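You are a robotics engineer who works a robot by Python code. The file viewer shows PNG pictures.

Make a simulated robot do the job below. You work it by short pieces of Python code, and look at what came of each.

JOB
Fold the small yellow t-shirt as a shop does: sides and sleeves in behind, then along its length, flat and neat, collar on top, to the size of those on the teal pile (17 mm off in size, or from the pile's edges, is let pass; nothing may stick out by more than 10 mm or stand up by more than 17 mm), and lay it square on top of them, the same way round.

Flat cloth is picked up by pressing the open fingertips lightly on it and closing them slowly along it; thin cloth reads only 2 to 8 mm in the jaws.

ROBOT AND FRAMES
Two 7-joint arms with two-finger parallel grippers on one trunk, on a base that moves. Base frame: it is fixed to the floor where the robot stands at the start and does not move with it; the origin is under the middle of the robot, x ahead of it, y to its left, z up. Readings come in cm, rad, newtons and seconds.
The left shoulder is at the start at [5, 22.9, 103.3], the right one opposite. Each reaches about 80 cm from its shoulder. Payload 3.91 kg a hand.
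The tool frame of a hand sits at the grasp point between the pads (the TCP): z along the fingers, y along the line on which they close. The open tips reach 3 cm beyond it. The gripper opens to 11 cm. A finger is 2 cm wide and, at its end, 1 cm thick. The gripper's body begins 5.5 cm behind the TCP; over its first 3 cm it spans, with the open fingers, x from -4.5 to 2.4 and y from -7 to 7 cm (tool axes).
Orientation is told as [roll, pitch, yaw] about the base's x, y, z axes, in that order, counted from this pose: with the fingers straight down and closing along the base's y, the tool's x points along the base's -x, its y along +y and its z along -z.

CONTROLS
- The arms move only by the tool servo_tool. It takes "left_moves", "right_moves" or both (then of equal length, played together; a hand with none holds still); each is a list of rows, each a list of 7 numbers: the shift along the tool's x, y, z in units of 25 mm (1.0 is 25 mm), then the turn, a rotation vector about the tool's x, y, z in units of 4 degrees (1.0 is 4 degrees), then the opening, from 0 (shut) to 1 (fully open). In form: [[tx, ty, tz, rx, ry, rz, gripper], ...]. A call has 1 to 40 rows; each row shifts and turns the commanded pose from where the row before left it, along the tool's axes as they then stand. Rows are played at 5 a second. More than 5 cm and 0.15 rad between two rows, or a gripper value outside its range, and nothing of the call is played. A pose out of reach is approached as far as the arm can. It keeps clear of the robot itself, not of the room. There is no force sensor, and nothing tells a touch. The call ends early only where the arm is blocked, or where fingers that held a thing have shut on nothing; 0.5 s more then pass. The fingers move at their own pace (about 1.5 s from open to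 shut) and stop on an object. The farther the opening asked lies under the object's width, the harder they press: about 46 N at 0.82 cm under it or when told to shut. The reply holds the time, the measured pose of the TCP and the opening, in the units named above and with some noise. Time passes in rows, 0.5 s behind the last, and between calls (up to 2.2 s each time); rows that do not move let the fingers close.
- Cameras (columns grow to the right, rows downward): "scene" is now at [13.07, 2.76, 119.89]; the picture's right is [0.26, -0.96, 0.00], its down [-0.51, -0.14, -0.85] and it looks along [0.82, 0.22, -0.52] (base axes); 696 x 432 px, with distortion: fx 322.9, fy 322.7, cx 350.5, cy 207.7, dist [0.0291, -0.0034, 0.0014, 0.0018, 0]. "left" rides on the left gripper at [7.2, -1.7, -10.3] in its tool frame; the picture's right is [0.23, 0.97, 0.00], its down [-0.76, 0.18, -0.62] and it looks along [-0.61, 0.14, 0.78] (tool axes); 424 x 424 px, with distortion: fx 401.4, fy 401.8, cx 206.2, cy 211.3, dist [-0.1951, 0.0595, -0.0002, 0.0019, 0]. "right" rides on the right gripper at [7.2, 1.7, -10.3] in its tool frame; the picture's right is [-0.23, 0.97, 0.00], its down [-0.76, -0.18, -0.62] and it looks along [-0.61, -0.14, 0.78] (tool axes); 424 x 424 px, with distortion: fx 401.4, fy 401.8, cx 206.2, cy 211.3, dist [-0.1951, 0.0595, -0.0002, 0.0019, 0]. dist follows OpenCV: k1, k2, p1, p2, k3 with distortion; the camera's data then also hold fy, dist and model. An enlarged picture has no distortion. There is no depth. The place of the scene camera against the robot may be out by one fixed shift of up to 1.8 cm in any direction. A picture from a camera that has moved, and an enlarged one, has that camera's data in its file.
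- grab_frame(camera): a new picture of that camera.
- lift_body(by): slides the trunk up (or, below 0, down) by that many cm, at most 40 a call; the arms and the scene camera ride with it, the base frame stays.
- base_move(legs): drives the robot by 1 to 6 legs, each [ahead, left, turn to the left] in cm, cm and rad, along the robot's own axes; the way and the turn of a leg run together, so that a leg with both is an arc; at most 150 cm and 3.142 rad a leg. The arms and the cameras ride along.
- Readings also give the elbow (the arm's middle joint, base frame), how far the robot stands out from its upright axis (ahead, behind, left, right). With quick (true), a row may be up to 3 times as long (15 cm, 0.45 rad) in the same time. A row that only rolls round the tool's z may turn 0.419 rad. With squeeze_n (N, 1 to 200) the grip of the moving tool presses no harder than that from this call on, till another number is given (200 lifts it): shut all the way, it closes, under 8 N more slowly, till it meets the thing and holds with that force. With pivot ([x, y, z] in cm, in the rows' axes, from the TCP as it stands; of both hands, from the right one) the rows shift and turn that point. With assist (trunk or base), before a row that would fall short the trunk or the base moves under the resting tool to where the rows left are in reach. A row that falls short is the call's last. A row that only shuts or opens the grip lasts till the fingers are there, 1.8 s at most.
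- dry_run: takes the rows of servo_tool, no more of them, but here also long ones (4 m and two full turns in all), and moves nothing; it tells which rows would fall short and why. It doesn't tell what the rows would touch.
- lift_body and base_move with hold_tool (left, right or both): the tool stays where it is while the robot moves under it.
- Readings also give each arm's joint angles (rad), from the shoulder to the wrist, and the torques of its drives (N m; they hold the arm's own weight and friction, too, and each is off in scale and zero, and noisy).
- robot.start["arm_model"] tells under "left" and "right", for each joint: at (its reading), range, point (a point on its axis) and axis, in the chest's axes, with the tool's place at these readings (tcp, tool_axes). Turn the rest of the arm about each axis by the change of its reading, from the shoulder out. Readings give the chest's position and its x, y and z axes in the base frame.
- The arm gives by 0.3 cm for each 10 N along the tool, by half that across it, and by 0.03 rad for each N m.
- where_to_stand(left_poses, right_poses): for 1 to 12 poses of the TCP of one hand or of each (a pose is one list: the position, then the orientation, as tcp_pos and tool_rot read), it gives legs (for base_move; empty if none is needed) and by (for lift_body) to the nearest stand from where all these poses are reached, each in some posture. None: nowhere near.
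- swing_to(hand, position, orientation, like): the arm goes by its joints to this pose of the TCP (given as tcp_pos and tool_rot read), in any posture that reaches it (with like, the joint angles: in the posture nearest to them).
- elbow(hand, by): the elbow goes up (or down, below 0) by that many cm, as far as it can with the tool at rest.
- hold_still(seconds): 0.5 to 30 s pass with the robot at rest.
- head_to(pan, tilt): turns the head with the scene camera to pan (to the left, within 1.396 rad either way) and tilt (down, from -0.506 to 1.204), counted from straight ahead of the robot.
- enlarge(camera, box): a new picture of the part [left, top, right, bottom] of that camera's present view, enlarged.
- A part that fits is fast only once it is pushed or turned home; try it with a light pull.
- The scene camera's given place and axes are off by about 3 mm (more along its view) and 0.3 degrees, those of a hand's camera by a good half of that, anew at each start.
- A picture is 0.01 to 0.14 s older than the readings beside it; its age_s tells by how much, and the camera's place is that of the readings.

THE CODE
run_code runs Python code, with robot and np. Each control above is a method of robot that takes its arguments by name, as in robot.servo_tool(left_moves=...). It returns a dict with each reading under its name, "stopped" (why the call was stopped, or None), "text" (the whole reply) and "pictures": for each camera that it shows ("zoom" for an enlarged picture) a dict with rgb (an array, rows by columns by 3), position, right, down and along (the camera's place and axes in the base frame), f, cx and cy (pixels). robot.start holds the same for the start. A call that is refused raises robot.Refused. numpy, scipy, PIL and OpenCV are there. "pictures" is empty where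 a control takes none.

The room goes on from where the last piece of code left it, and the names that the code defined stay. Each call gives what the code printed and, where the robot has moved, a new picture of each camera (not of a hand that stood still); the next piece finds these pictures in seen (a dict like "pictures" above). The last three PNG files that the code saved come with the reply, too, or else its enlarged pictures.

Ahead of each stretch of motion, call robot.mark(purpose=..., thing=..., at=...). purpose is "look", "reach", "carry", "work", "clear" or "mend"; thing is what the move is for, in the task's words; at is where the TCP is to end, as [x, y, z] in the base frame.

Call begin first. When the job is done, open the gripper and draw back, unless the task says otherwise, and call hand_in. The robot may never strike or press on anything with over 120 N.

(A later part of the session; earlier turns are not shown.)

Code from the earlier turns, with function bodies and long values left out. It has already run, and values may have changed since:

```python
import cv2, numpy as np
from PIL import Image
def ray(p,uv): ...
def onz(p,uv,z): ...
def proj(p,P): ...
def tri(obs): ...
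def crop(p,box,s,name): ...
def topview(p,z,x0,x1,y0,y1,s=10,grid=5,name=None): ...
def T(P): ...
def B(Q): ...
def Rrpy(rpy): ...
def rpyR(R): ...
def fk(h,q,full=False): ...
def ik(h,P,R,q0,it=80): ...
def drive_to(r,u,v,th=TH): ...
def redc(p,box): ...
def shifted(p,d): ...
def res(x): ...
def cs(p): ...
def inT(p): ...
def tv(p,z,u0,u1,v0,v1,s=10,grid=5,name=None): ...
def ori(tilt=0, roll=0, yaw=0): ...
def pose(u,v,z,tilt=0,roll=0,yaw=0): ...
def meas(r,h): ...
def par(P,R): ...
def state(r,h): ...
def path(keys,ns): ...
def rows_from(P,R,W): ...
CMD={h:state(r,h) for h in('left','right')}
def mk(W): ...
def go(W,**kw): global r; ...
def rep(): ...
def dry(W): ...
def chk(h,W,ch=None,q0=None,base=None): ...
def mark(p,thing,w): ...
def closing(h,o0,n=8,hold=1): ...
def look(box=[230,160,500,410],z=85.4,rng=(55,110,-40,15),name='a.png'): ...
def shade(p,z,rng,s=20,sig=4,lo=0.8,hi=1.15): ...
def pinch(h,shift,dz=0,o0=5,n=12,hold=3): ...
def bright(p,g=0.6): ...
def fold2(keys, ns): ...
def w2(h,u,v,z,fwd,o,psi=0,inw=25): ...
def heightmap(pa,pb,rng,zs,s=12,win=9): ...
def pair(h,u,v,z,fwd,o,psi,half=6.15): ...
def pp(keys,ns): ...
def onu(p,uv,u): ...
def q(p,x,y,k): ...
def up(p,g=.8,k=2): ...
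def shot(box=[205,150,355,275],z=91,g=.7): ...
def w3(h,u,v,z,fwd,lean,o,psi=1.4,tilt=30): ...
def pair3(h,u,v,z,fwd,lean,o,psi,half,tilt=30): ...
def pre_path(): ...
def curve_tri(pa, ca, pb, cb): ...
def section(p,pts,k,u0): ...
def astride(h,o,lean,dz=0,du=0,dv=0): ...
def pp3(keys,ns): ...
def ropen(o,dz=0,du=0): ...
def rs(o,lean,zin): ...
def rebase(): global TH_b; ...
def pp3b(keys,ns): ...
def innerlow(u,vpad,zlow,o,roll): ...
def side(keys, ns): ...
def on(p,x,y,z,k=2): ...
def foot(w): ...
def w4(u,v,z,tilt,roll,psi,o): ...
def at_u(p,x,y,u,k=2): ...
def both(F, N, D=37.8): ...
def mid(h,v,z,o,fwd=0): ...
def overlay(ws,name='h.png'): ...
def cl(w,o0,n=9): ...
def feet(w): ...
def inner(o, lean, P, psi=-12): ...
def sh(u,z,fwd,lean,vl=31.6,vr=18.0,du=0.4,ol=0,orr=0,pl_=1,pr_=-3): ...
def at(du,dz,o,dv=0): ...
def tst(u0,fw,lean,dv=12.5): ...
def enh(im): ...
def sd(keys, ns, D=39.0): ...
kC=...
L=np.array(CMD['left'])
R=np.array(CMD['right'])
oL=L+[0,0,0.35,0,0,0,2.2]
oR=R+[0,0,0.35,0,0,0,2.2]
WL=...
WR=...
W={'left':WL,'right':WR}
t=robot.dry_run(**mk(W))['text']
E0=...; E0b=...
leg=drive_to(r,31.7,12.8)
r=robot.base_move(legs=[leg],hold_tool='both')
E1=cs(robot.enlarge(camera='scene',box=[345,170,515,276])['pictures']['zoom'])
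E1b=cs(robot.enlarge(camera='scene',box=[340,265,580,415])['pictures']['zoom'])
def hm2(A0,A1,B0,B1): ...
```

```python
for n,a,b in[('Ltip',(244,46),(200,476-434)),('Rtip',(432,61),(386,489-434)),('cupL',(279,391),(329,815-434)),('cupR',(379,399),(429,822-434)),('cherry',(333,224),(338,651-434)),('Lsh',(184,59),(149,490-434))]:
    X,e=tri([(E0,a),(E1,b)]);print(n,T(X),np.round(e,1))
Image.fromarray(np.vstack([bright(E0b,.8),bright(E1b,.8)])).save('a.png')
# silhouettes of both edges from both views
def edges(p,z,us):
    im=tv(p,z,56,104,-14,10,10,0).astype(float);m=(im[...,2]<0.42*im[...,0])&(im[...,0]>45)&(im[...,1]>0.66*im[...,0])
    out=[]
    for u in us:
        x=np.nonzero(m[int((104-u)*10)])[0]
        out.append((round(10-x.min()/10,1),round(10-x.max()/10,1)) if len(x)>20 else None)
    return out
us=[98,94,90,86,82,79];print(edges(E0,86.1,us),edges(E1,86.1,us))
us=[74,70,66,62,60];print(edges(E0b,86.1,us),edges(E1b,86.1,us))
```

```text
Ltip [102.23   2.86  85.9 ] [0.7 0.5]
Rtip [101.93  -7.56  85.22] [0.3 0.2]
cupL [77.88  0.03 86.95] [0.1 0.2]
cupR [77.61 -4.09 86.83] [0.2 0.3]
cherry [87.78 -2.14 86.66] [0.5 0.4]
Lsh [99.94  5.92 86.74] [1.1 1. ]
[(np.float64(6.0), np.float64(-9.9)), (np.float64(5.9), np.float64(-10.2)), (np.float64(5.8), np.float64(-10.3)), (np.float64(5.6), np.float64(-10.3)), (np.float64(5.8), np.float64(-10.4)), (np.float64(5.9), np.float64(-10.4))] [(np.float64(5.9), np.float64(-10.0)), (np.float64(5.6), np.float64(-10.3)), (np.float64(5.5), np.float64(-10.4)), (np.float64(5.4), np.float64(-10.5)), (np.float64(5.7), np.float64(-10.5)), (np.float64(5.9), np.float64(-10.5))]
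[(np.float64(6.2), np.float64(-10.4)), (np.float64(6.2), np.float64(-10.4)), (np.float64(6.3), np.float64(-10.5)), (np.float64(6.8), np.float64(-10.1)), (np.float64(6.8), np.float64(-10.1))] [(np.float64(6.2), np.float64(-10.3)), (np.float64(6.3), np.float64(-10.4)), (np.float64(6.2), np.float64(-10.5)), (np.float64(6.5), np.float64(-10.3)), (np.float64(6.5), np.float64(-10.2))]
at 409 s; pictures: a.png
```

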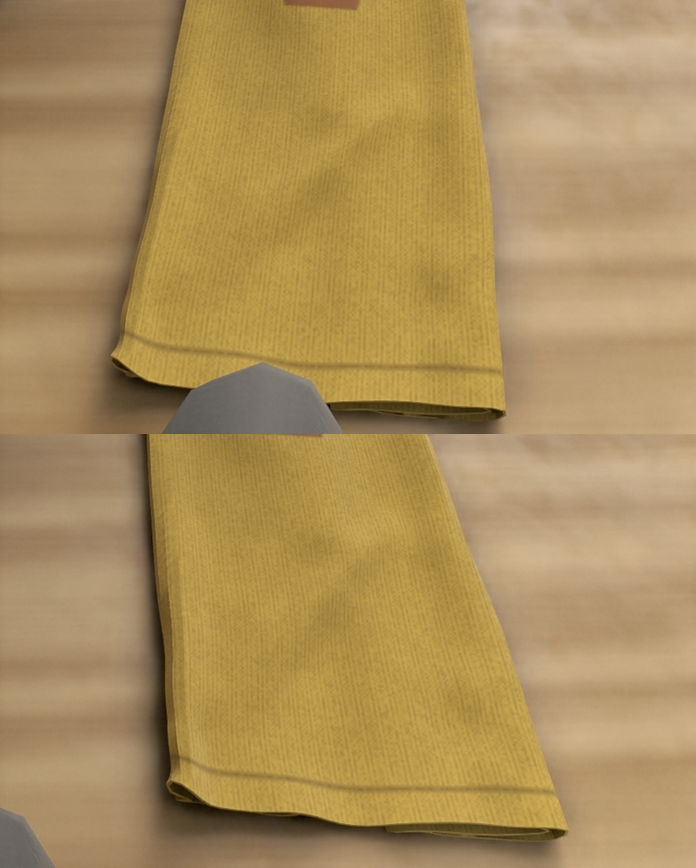

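```python
INW=30
def pair(h,u,v,z,fwd,o,psi,half=6.15):
    sg=1 if h=='left' else -1;a=np.radians(psi)
    return w2(h,u-sg*half*np.sin(a),v+sg*half*np.cos(a),z,fwd,o,psi,INW)
psi=-0.8;UA=79.5
def mid(h,v,z,o,fwd=0): return w2(h,UA+(v+2.3)*np.sin(np.radians(-psi)),v,z,fwd,o,psi,INW)
HL=mid('left',0.7,88.8,6);HR=mid('right',-5.8,88.8,6)
W={'left':path([CMD['left'],[78,7.5,95.5,0,-26,78,6],HL+[0,1.2,2,0,0,0,0],HL],[4,3,3]),'right':path([CMD['right'],[80,-13,94.5,0,28,-80,6],HR+[0,-1.2,2,0,0,0,0],HR],[4,3,3])}
dry(W)
PC=np.array([79.5,-2.35,85.65,0,0,psi,3.6]);hf=3.6
keysU=[[80.1,-2.35,88,2,0,psi,hf],[83,-2.3,95,8,0,psi,hf],[87,-1.5,103,14,0,-0.5,hf],[90.5,1.5,109.5,20,0,0,hf],[95,9.5,111.8,28,0,0,hf],[100,19.5,111.5,38,0,0.5,hf],[103.3,25.2,109.6,45,0,0.5,hf]]
keysD=[[103.3,25.1,106.5,45,0,0.5,hf],[99.2,25.05,105.2,46,0,0.5,hf],[95,25,102.3,47,0,0.4,hf],[90.5,25,98.2,48,0,0.3,hf],[86,24.95,94,48,0,0.3,hf],[82.9,24.95,91.5,48,0,0.3,hf],[81.3,24.95,90.7,48,0,0.3,hf]]
A,W2=pp(keysU+keysD,[1,2,2,2,2,2,2,1,1,1,1,1,1,1])
dry({h:np.vstack([W[h],W2[h]]) for h in W})
```

```text
every row is in reach
every row is in reach
at 409 s; pictures: scene
```

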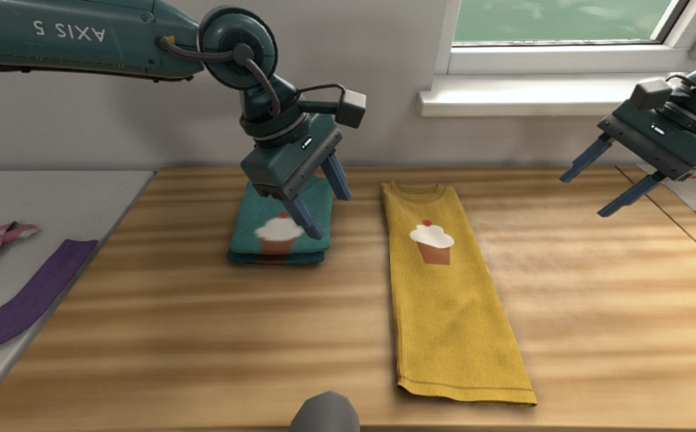

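```python
WL=np.vstack([W['left'],path([HL,mid('left',0.7,86.2,6),mid('left',1.0,85.85,6),mid('left',1.4,85.7,6)],[3,2,2])])
WR=np.vstack([W['right'],path([HR,mid('right',-5.8,86.2,6),mid('right',-5.9,85.8,6),mid('right',-6.0,85.7,6)],[3,2,2])])
mark('reach','small yellow t-shirt: middle of the folded strip',WL[-1])
go({'left':WL,'right':WR});overlay({})
def ends():
    a=cs(robot.enlarge(camera='scene',box=[345,170,515,276])['pictures']['zoom']);b=cs(robot.enlarge(camera='scene',box=[340,265,580,415])['pictures']['zoom'])
    return np.vstack([tv(a,86.2,88,104,-14,10,26,2),tv(b,86.1,55,71,-14,10,26,2)])
e0=ends();Image.fromarray(e0).save('a.png')
```

```text
t 413.3 stopped None
left [ 79.56   1.31  85.82  -0.22 -30.08  88.92   5.95] dev [ 0.01 -0.09  0.12  0.18 -0.08 -0.39] tq [13.67  0.52  3.5  -0.69  0.07  0.21  0.1 ]
right [ 79.4   -5.94  85.91   0.52  30.31 -90.6    5.98] dev [-0.05  0.06  0.21  0.12  0.31  0.09] tq [10.91  2.6   4.28  0.54 -0.17  0.18  0.  ]
at 414 s; pictures: scene, right, left, h.png, a.png
```

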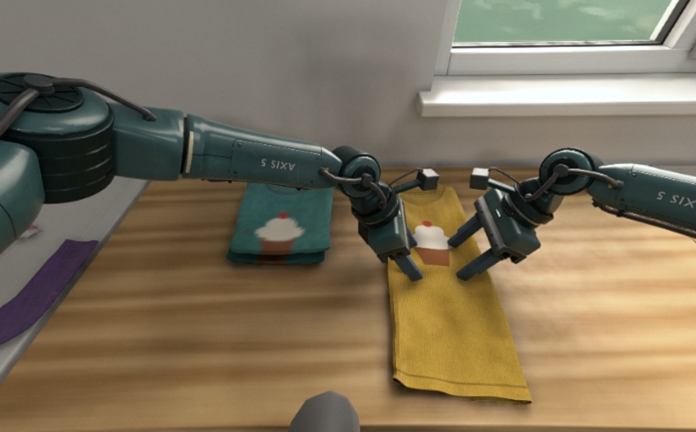

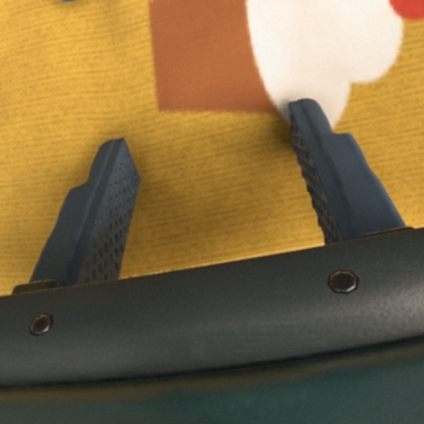

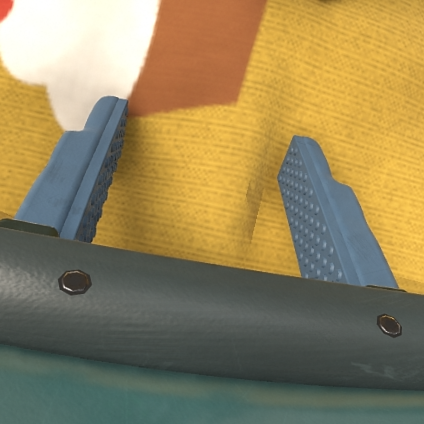

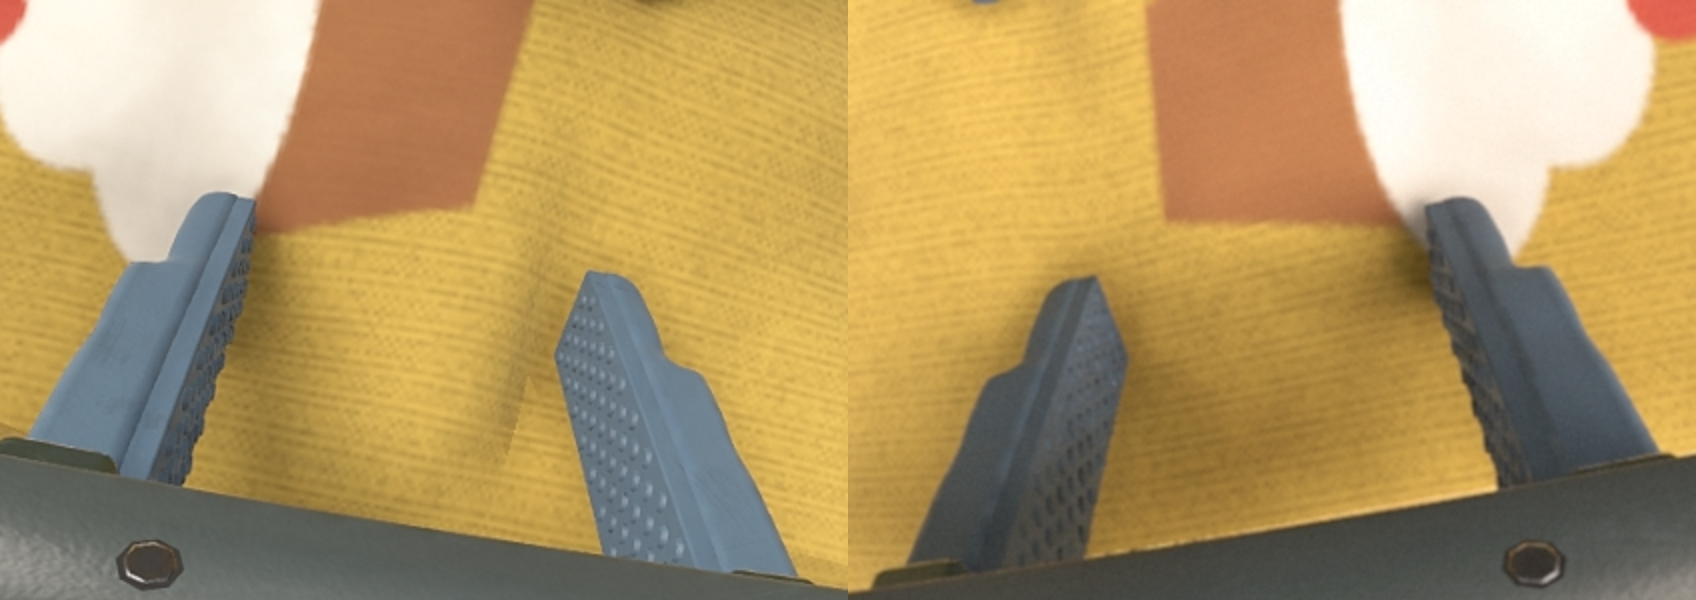

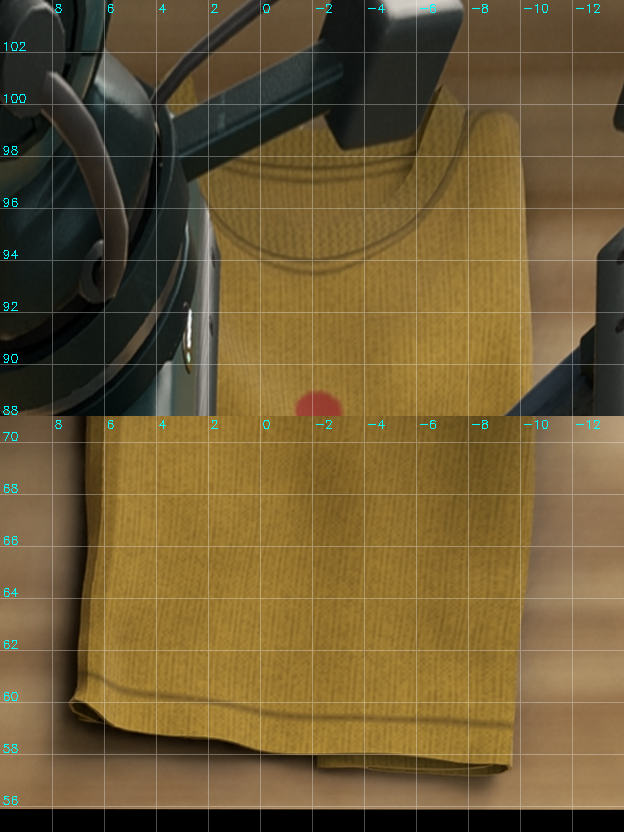

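```python
from PIL import Image
ims=[]
for c in ('left','right'):
    p=robot.grab_frame(camera=c)['pictures'][c]
    ims.append(np.array(Image.fromarray(p['rgb']).resize((848,848),Image.LANCZOS)))
Image.fromarray(np.hstack(ims)).save('hands.png')
p=robot.grab_frame(camera='scene')['pictures']['scene']
Image.fromarray(p['rgb']).resize((1392,864),Image.LANCZOS).save('scene.png')
e1=ends();Image.fromarray(e1).save('ends.png')
```

```text
at 418 s; pictures: hands.png, scene.png, ends.png
```

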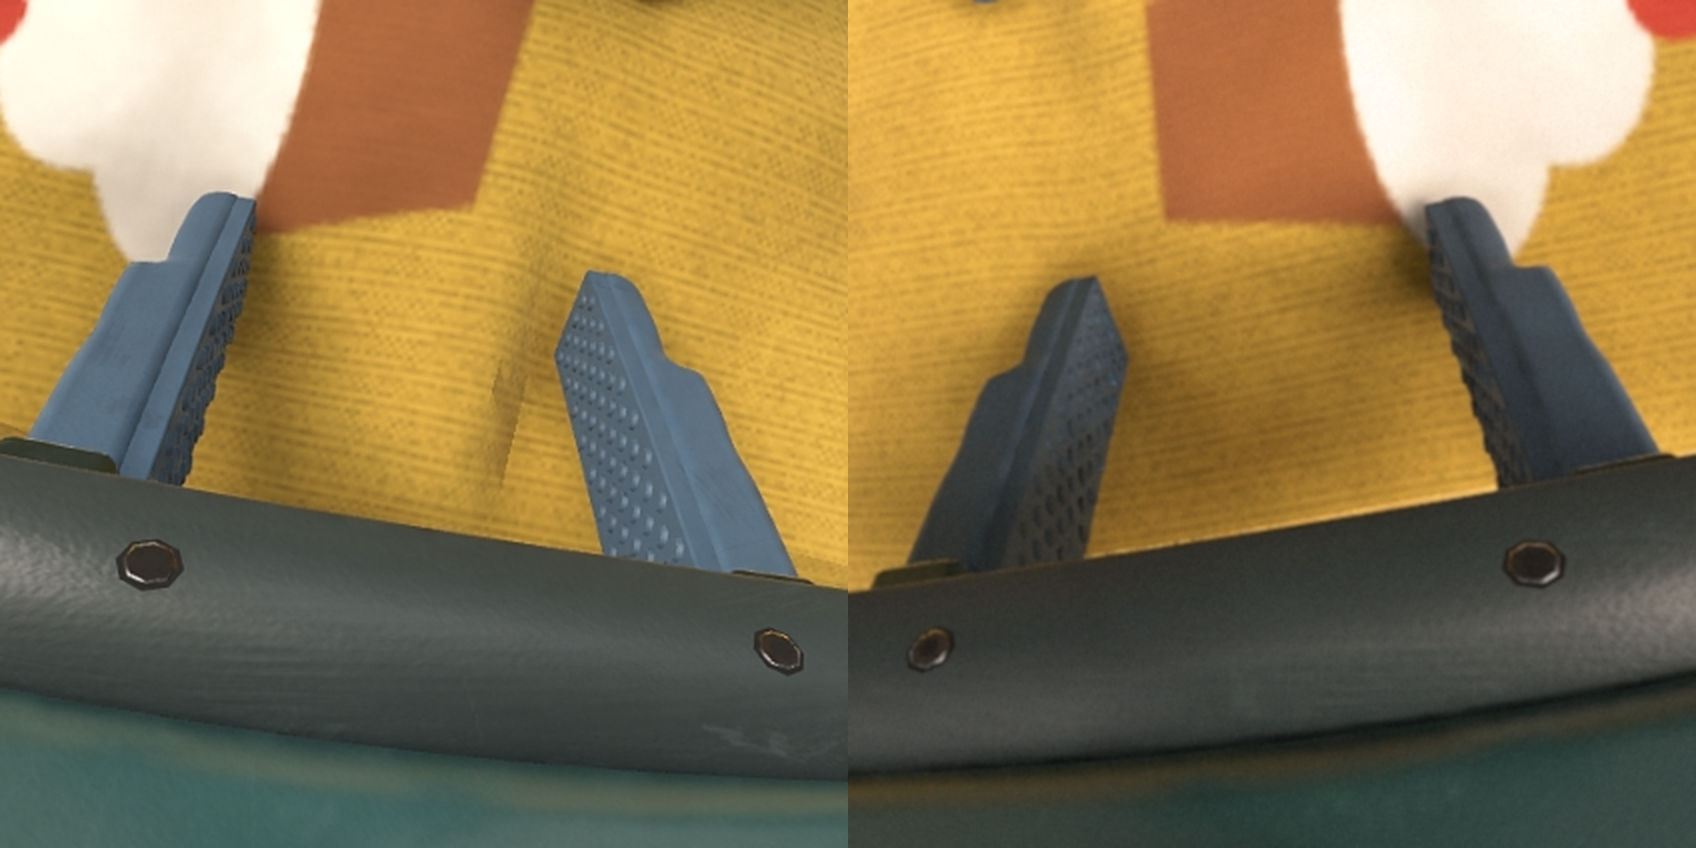

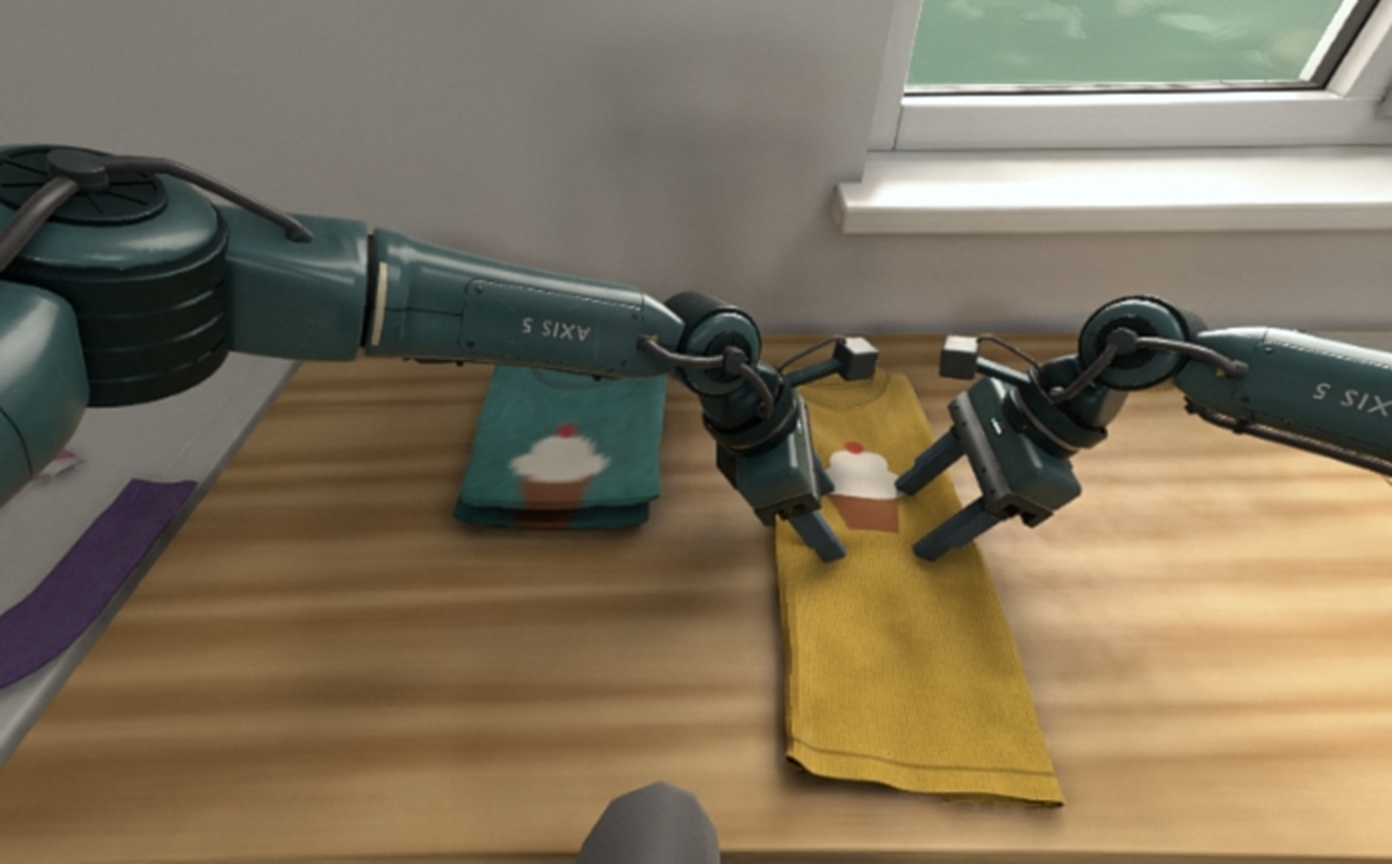

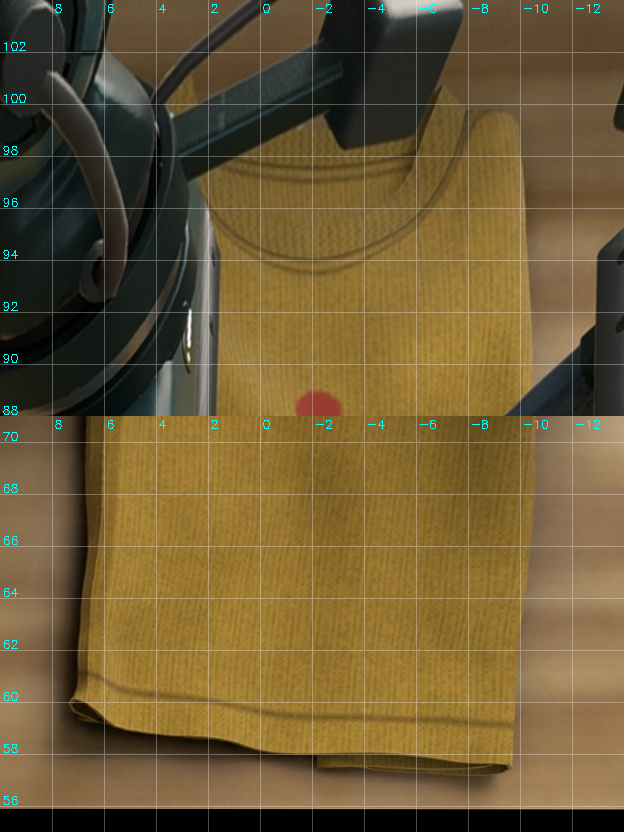

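```python
wl=CMD['left'].copy();wl[2]-=0.06
W={'left':cl(wl,6),'right':cl(CMD['right'],6)}
mark('work','yellow t-shirt',wl)
go(W,squeeze_n=25)
e1=ends();Image.fromarray(e1).save('ends.png')
```

```text
t 428.4 stopped None
left [ 79.48   1.42  85.78  -0.66 -30.19  89.27   0.61] dev [-0.07  0.02  0.14 -0.26 -0.19 -0.04] tq [13.47  0.19  4.1  -0.75  0.17  0.03  0.1 ]
right [ 79.41  -5.97  85.87   0.61  30.08 -90.75   0.54] dev [-0.04  0.03  0.17  0.21  0.08 -0.06] tq [10.8   1.86  4.45  1.04 -0.02  0.    0.05]
at 429 s; pictures: scene, right, left, ends.png
```

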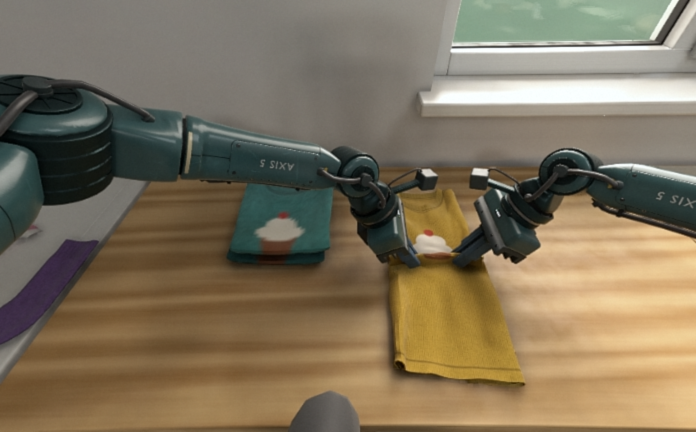

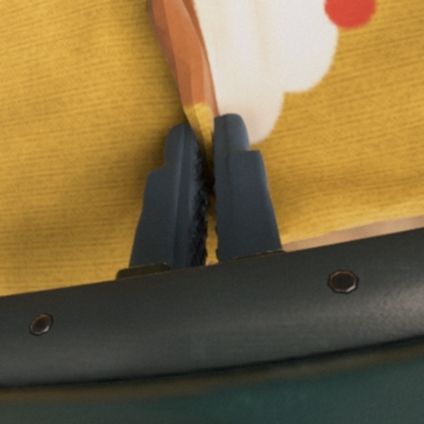

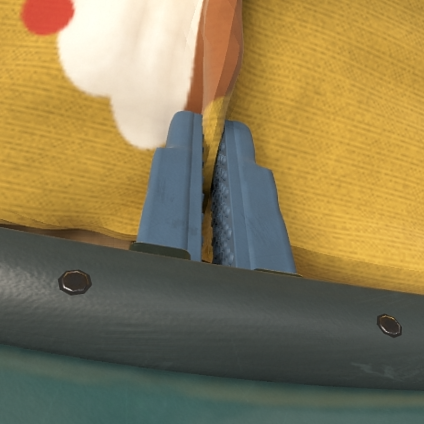

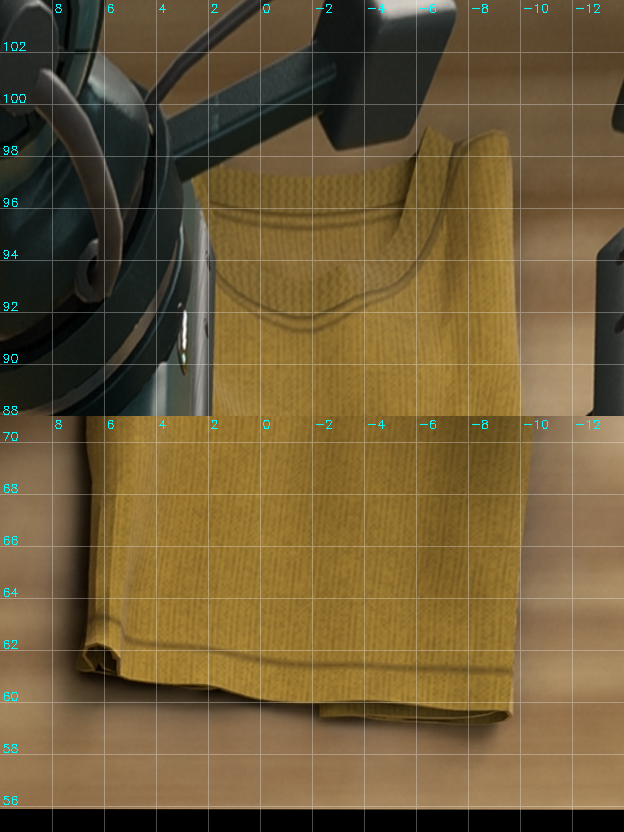

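```python
z1=robot.enlarge(camera='scene',box=[375,220,505,300])['pictures']['zoom']
Image.fromarray(z1['rgb']).save('a.png')
zl=robot.enlarge(camera='left',box=[100,0,320,270])['pictures']['zoom']
zr=robot.enlarge(camera='right',box=[100,0,320,270])['pictures']['zoom']
print(zl['rgb'].shape,zr['rgb'].shape,z1['rgb'].shape)
Image.fromarray(np.hstack([zl['rgb'],zr['rgb']])).save('b.png')
z2=robot.enlarge(camera='scene',box=[370,170,550,400])['pictures']['zoom']
Image.fromarray(z2['rgb']).save('c.png')
print(r['text'])
```

```text
(424, 424, 3) (424, 424, 3) (434, 696, 3)
clock: 428.4
left_tcp_pos: [78.4, 13.6, 88.37]
left_tool_rot: [0.004, 0.527, 1.691]
left_opening: 0.61
left_joint angles: [1.571, 0.106, -1.998, 1.314, -1.14, 0.691, -0.595]
left_joint torques: [13.47, 0.19, 4.1, -0.75, 0.17, 0.03, 0.1]
left_elbow: [62.01, 46.1, 116.6]
right_tcp_pos: [79.66, 3.28, 88.47]
right_tool_rot: [0.003, 0.525, -1.451]
right_opening: 0.54
right_joint angles: [1.279, 0.942, -1.56, 1.606, -1.292, 1.045, -1.051]
right_joint torques: [10.8, 1.86, 4.45, 1.04, -0.02, 0.0, 0.05]
right_elbow: [59.29, -26.01, 111.7]
left joints allow a turn about the tool's z of: [2.443, -4.189]
right joints allow a turn about the tool's z of: [4.363, -1.92]
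trunk travel left (down, up): [-39.3, 11.0]
robot x, y, heading: [29.63, 17.3, 0.129]
stands out: [54.0, 30.0, 31.0, 53.0]
chest position: [29.34, 17.25, 117.41]
chest axes: [[0.9917, 0.129, 0.0005], [-0.129, 0.9917, -0.0001], [-0.0005, 0.0001, 1.0]]
head pan, tilt: [0.002, 0.74]
at 429 s; pictures: a.png, b.png, c.png
```

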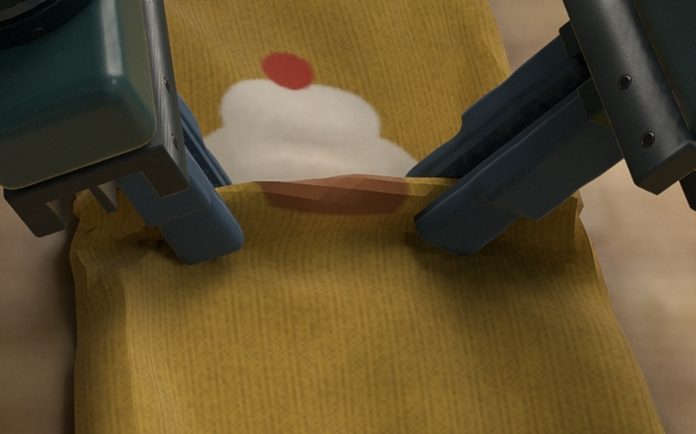

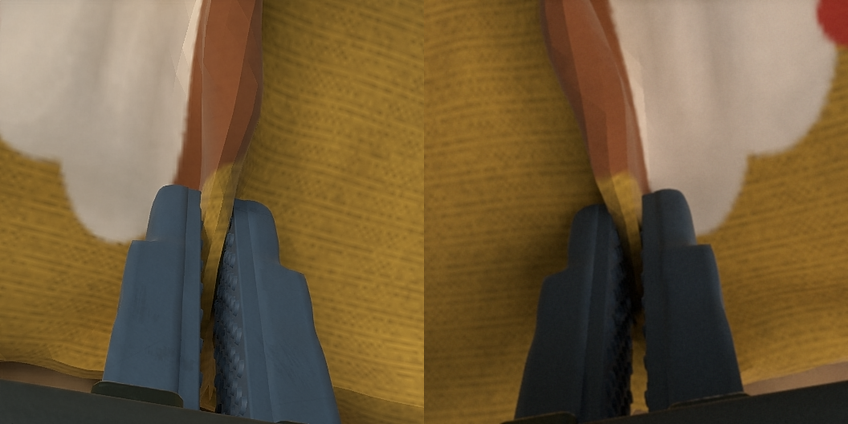

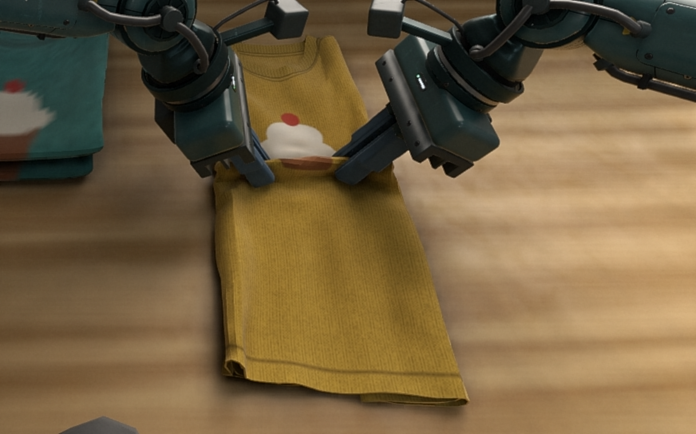

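```python
za=robot.enlarge(camera='scene',box=[378,240,438,278])['pictures']['zoom']
zb=robot.enlarge(camera='scene',box=[445,238,505,276])['pictures']['zoom']
def br(a,g=0.65): return (255*np.clip(a/255*1.25,0,1)**g).astype(np.uint8)
Image.fromarray(np.vstack([br(za['rgb']),br(zb['rgb'])])).save('a.png')
zl=robot.enlarge(camera='left',box=[130,150,290,310])['pictures']['zoom']
zr=robot.enlarge(camera='right',box=[130,150,290,310])['pictures']['zoom']
Image.fromarray(np.hstack([br(zl['rgb']),br(zr['rgb'])])).resize((1696,848),Image.LANCZOS).save('b.png')
Image.fromarray(np.hstack([e0,e1])).save('c.png')
x=robot.grab_frame(camera='left');print(x.keys());print(x['text'])
```

```text
dict_keys(['stopped', 'text', 'taken', 'pictures'])
taken
at 429 s; pictures: a.png, b.png, c.png
```

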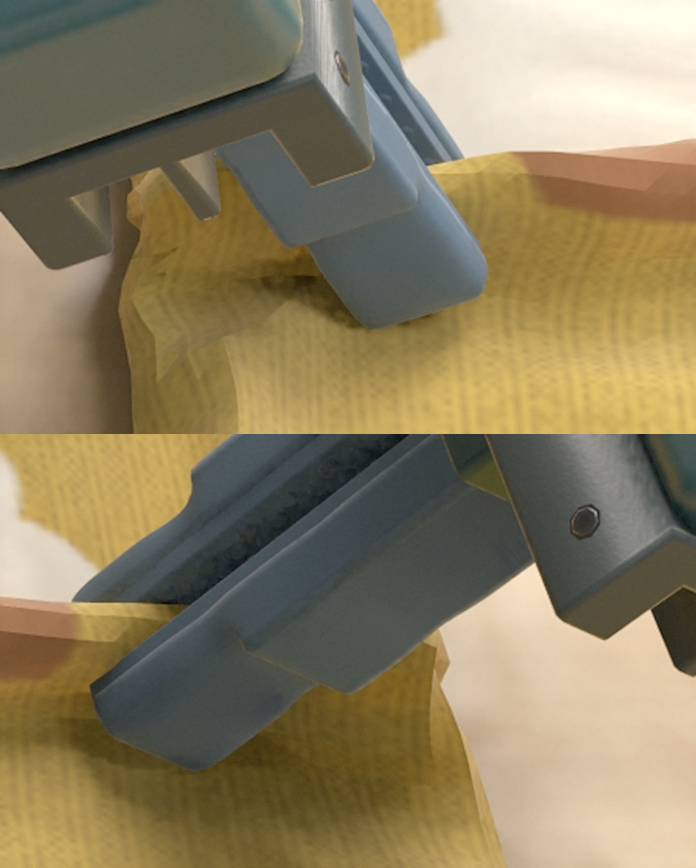

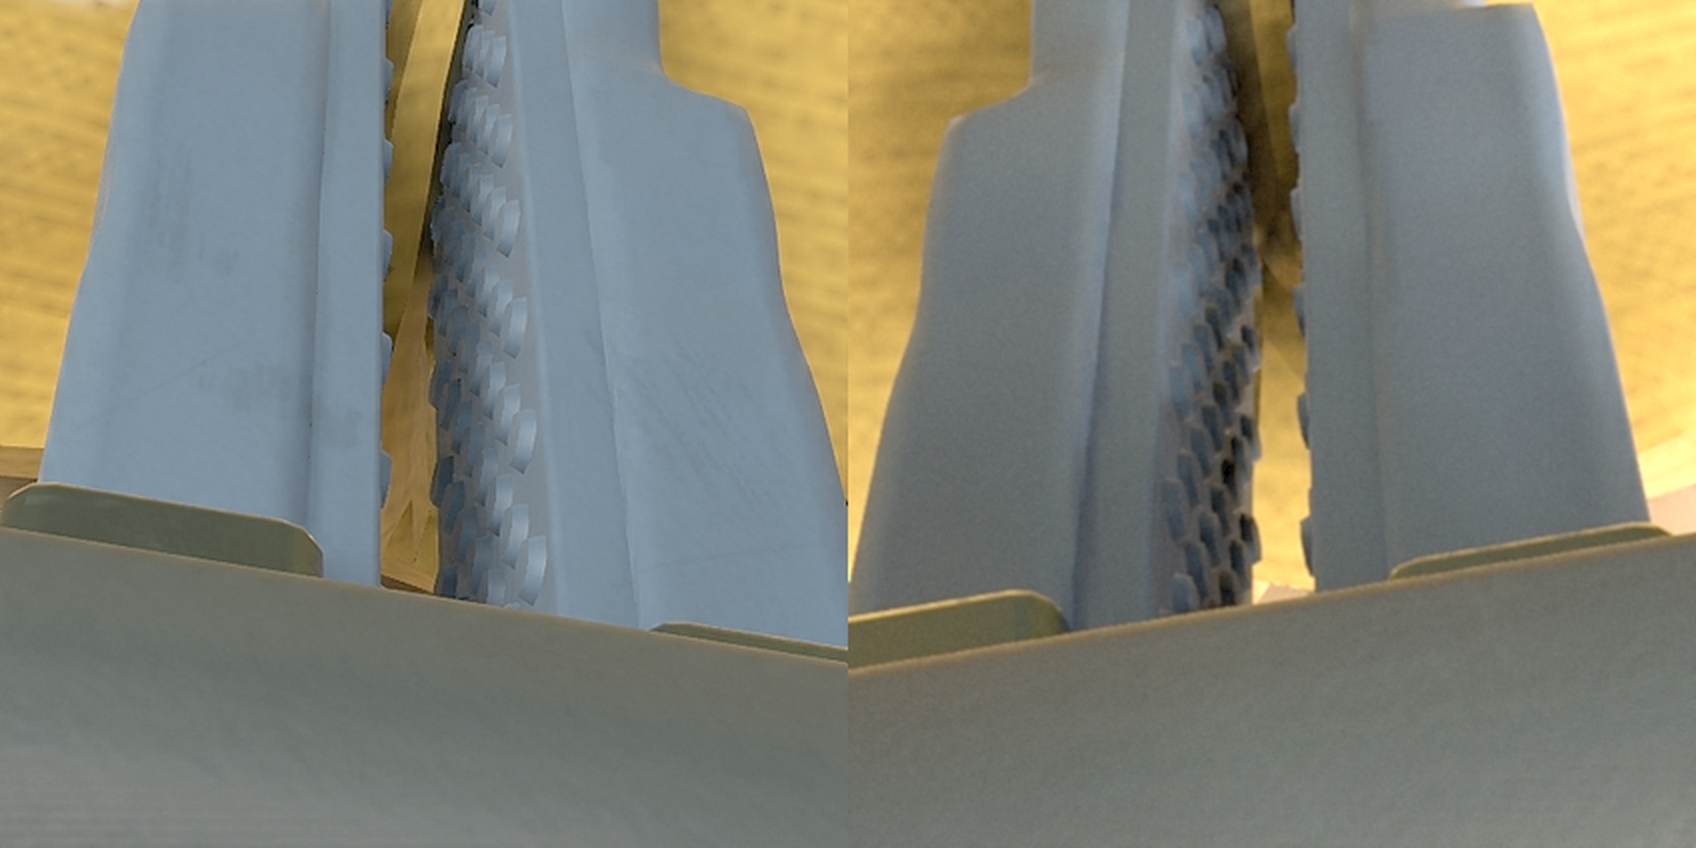

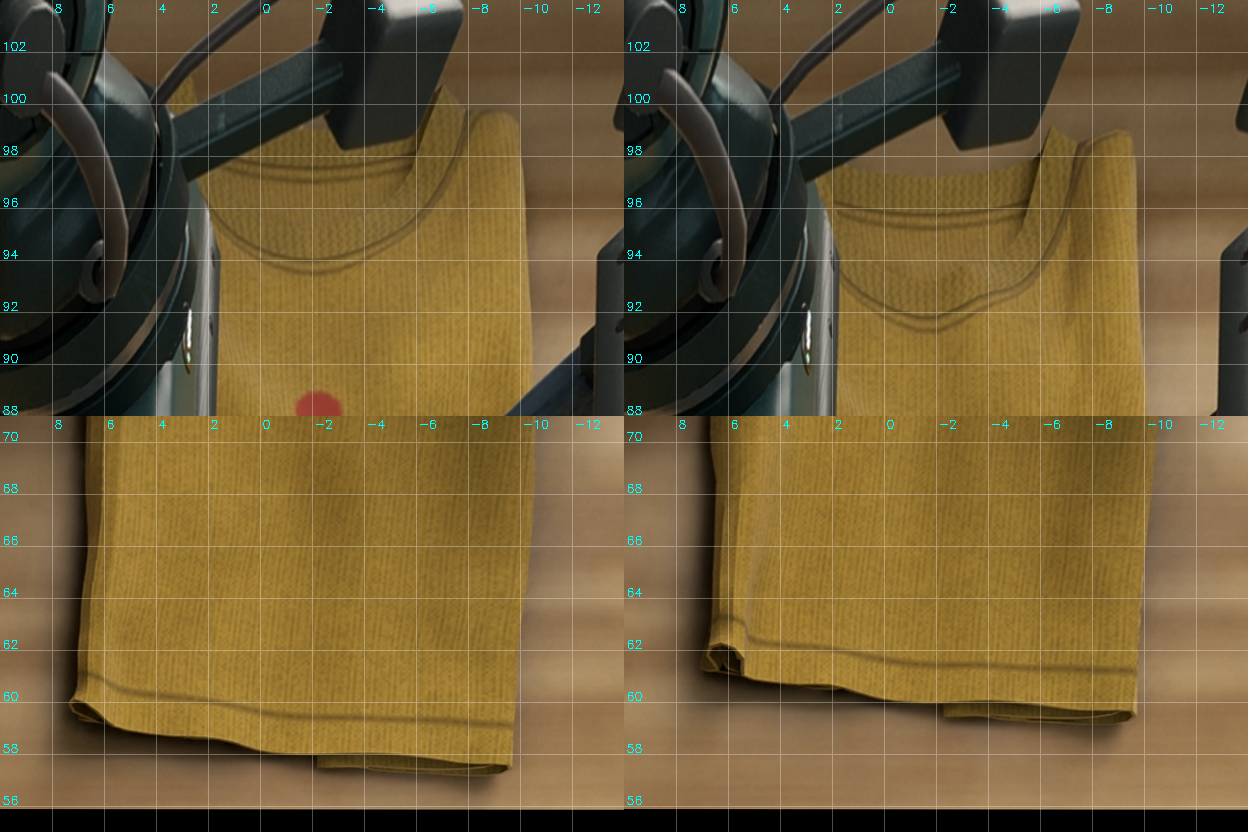

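```python
import linecache,re
print(cl.__code__.co_filename)
ks=[k for k in linecache.cache if k.startswith(cl.__code__.co_filename[:4])]
print(len(ks),ks[:3],ks[-3:])
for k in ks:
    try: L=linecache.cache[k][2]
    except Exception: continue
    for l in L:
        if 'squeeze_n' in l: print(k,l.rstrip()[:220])
```

```text
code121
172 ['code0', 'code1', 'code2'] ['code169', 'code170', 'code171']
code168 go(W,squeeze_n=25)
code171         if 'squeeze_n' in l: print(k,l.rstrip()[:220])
at 429 s; pictures: none, as the robot has not moved
```

```python
def at2(w,dz,o):
    x=np.array(w,float).copy();x[2]+=dz;x[6]=o;return x
W={}
for h in CMD:
    w=CMD[h].copy()
    W[h]=np.array([at2(w,0.6,0),at2(w,1.0,2.0),at2(w,1.1,3.4),at2(w,1.1,4.7),at2(w,0.9,5.6),at2(w,0.4,5.6),at2(w,-0.05,5.6)])
mark('mend','yellow t-shirt: gather the midline deeper',W['left'][-1])
go(W)
e2=ends();Image.fromarray(np.hstack([e1,e2])).save('ends.png')
z1=robot.enlarge(camera='scene',box=[375,220,505,300])['pictures']['zoom']
Image.fromarray(br(z1['rgb'])).save('a.png')
```

```text
t 430.6 stopped None
left [ 79.57   1.35  85.84  -0.4  -30.42  89.12   5.58] dev [ 0.02 -0.05  0.25 -0.   -0.42 -0.19] tq [13.14  0.17  2.95 -0.06  0.11  0.04  0.15]
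right [ 79.41  -5.99  85.9    0.72  30.19 -90.75   5.54] dev [-0.04  0.01  0.25  0.32  0.19 -0.06] tq [10.82  0.58  4.54  1.01  0.12 -0.04  0.03]
at 431 s; pictures: scene, right, left, ends.png, a.png
```

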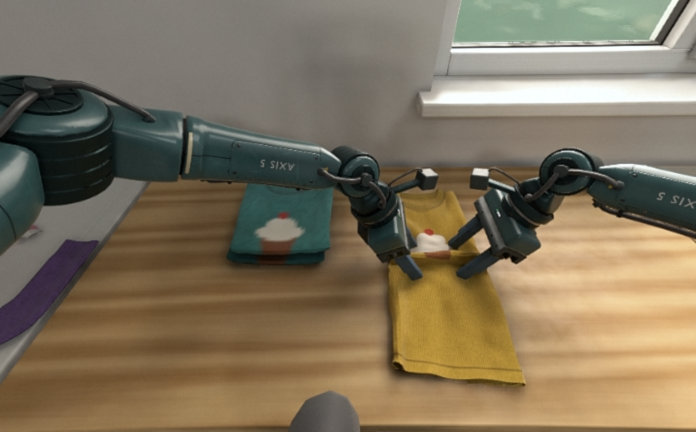

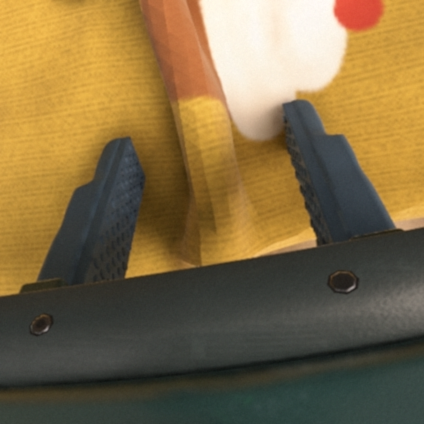

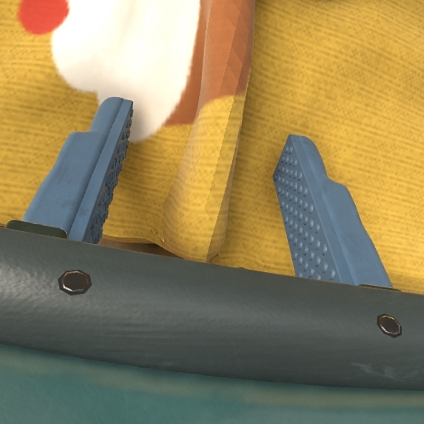

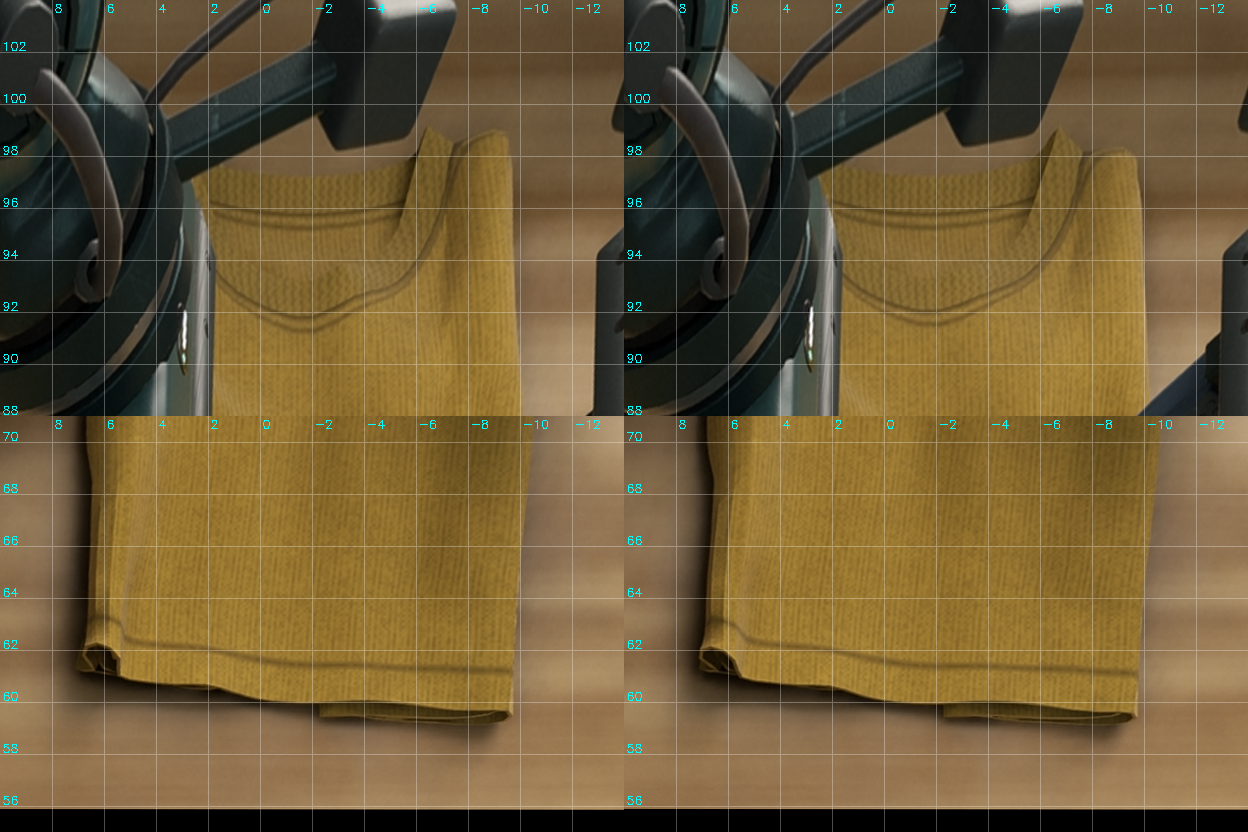

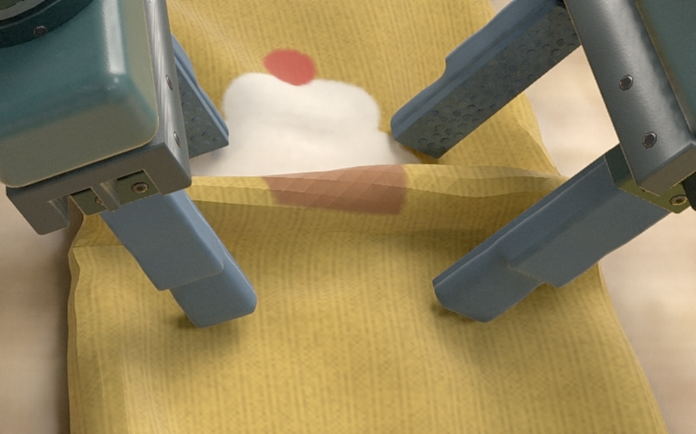

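```python
W={h:cl(at2(CMD[h],0.04,5.6),5.6,8) for h in CMD}
mark('work','yellow t-shirt: pinch the midline',W['left'][-1])
go(W)
e3=ends();Image.fromarray(np.hstack([e2,e3])).save('ends.png')
z1=robot.enlarge(camera='scene',box=[375,220,505,300])['pictures']['zoom']
Image.fromarray(br(z1['rgb'])).save('a.png')
```

```text
t 444.5 stopped None
left [ 79.59   1.33  85.95  -0.17 -30.19  89.51   0.71] dev [ 0.04 -0.07  0.32  0.23 -0.2   0.21] tq [12.76 -0.15  3.33 -0.47  0.05  0.13  0.02]
right [ 79.47  -5.91  85.94   0.58  29.91 -90.31   0.75] dev [ 0.02  0.09  0.25  0.18 -0.09  0.38] tq [11.47  0.93  4.38  1.11  0.01 -0.04  0.04]
at 445 s; pictures: scene, right, left, ends.png, a.png
```

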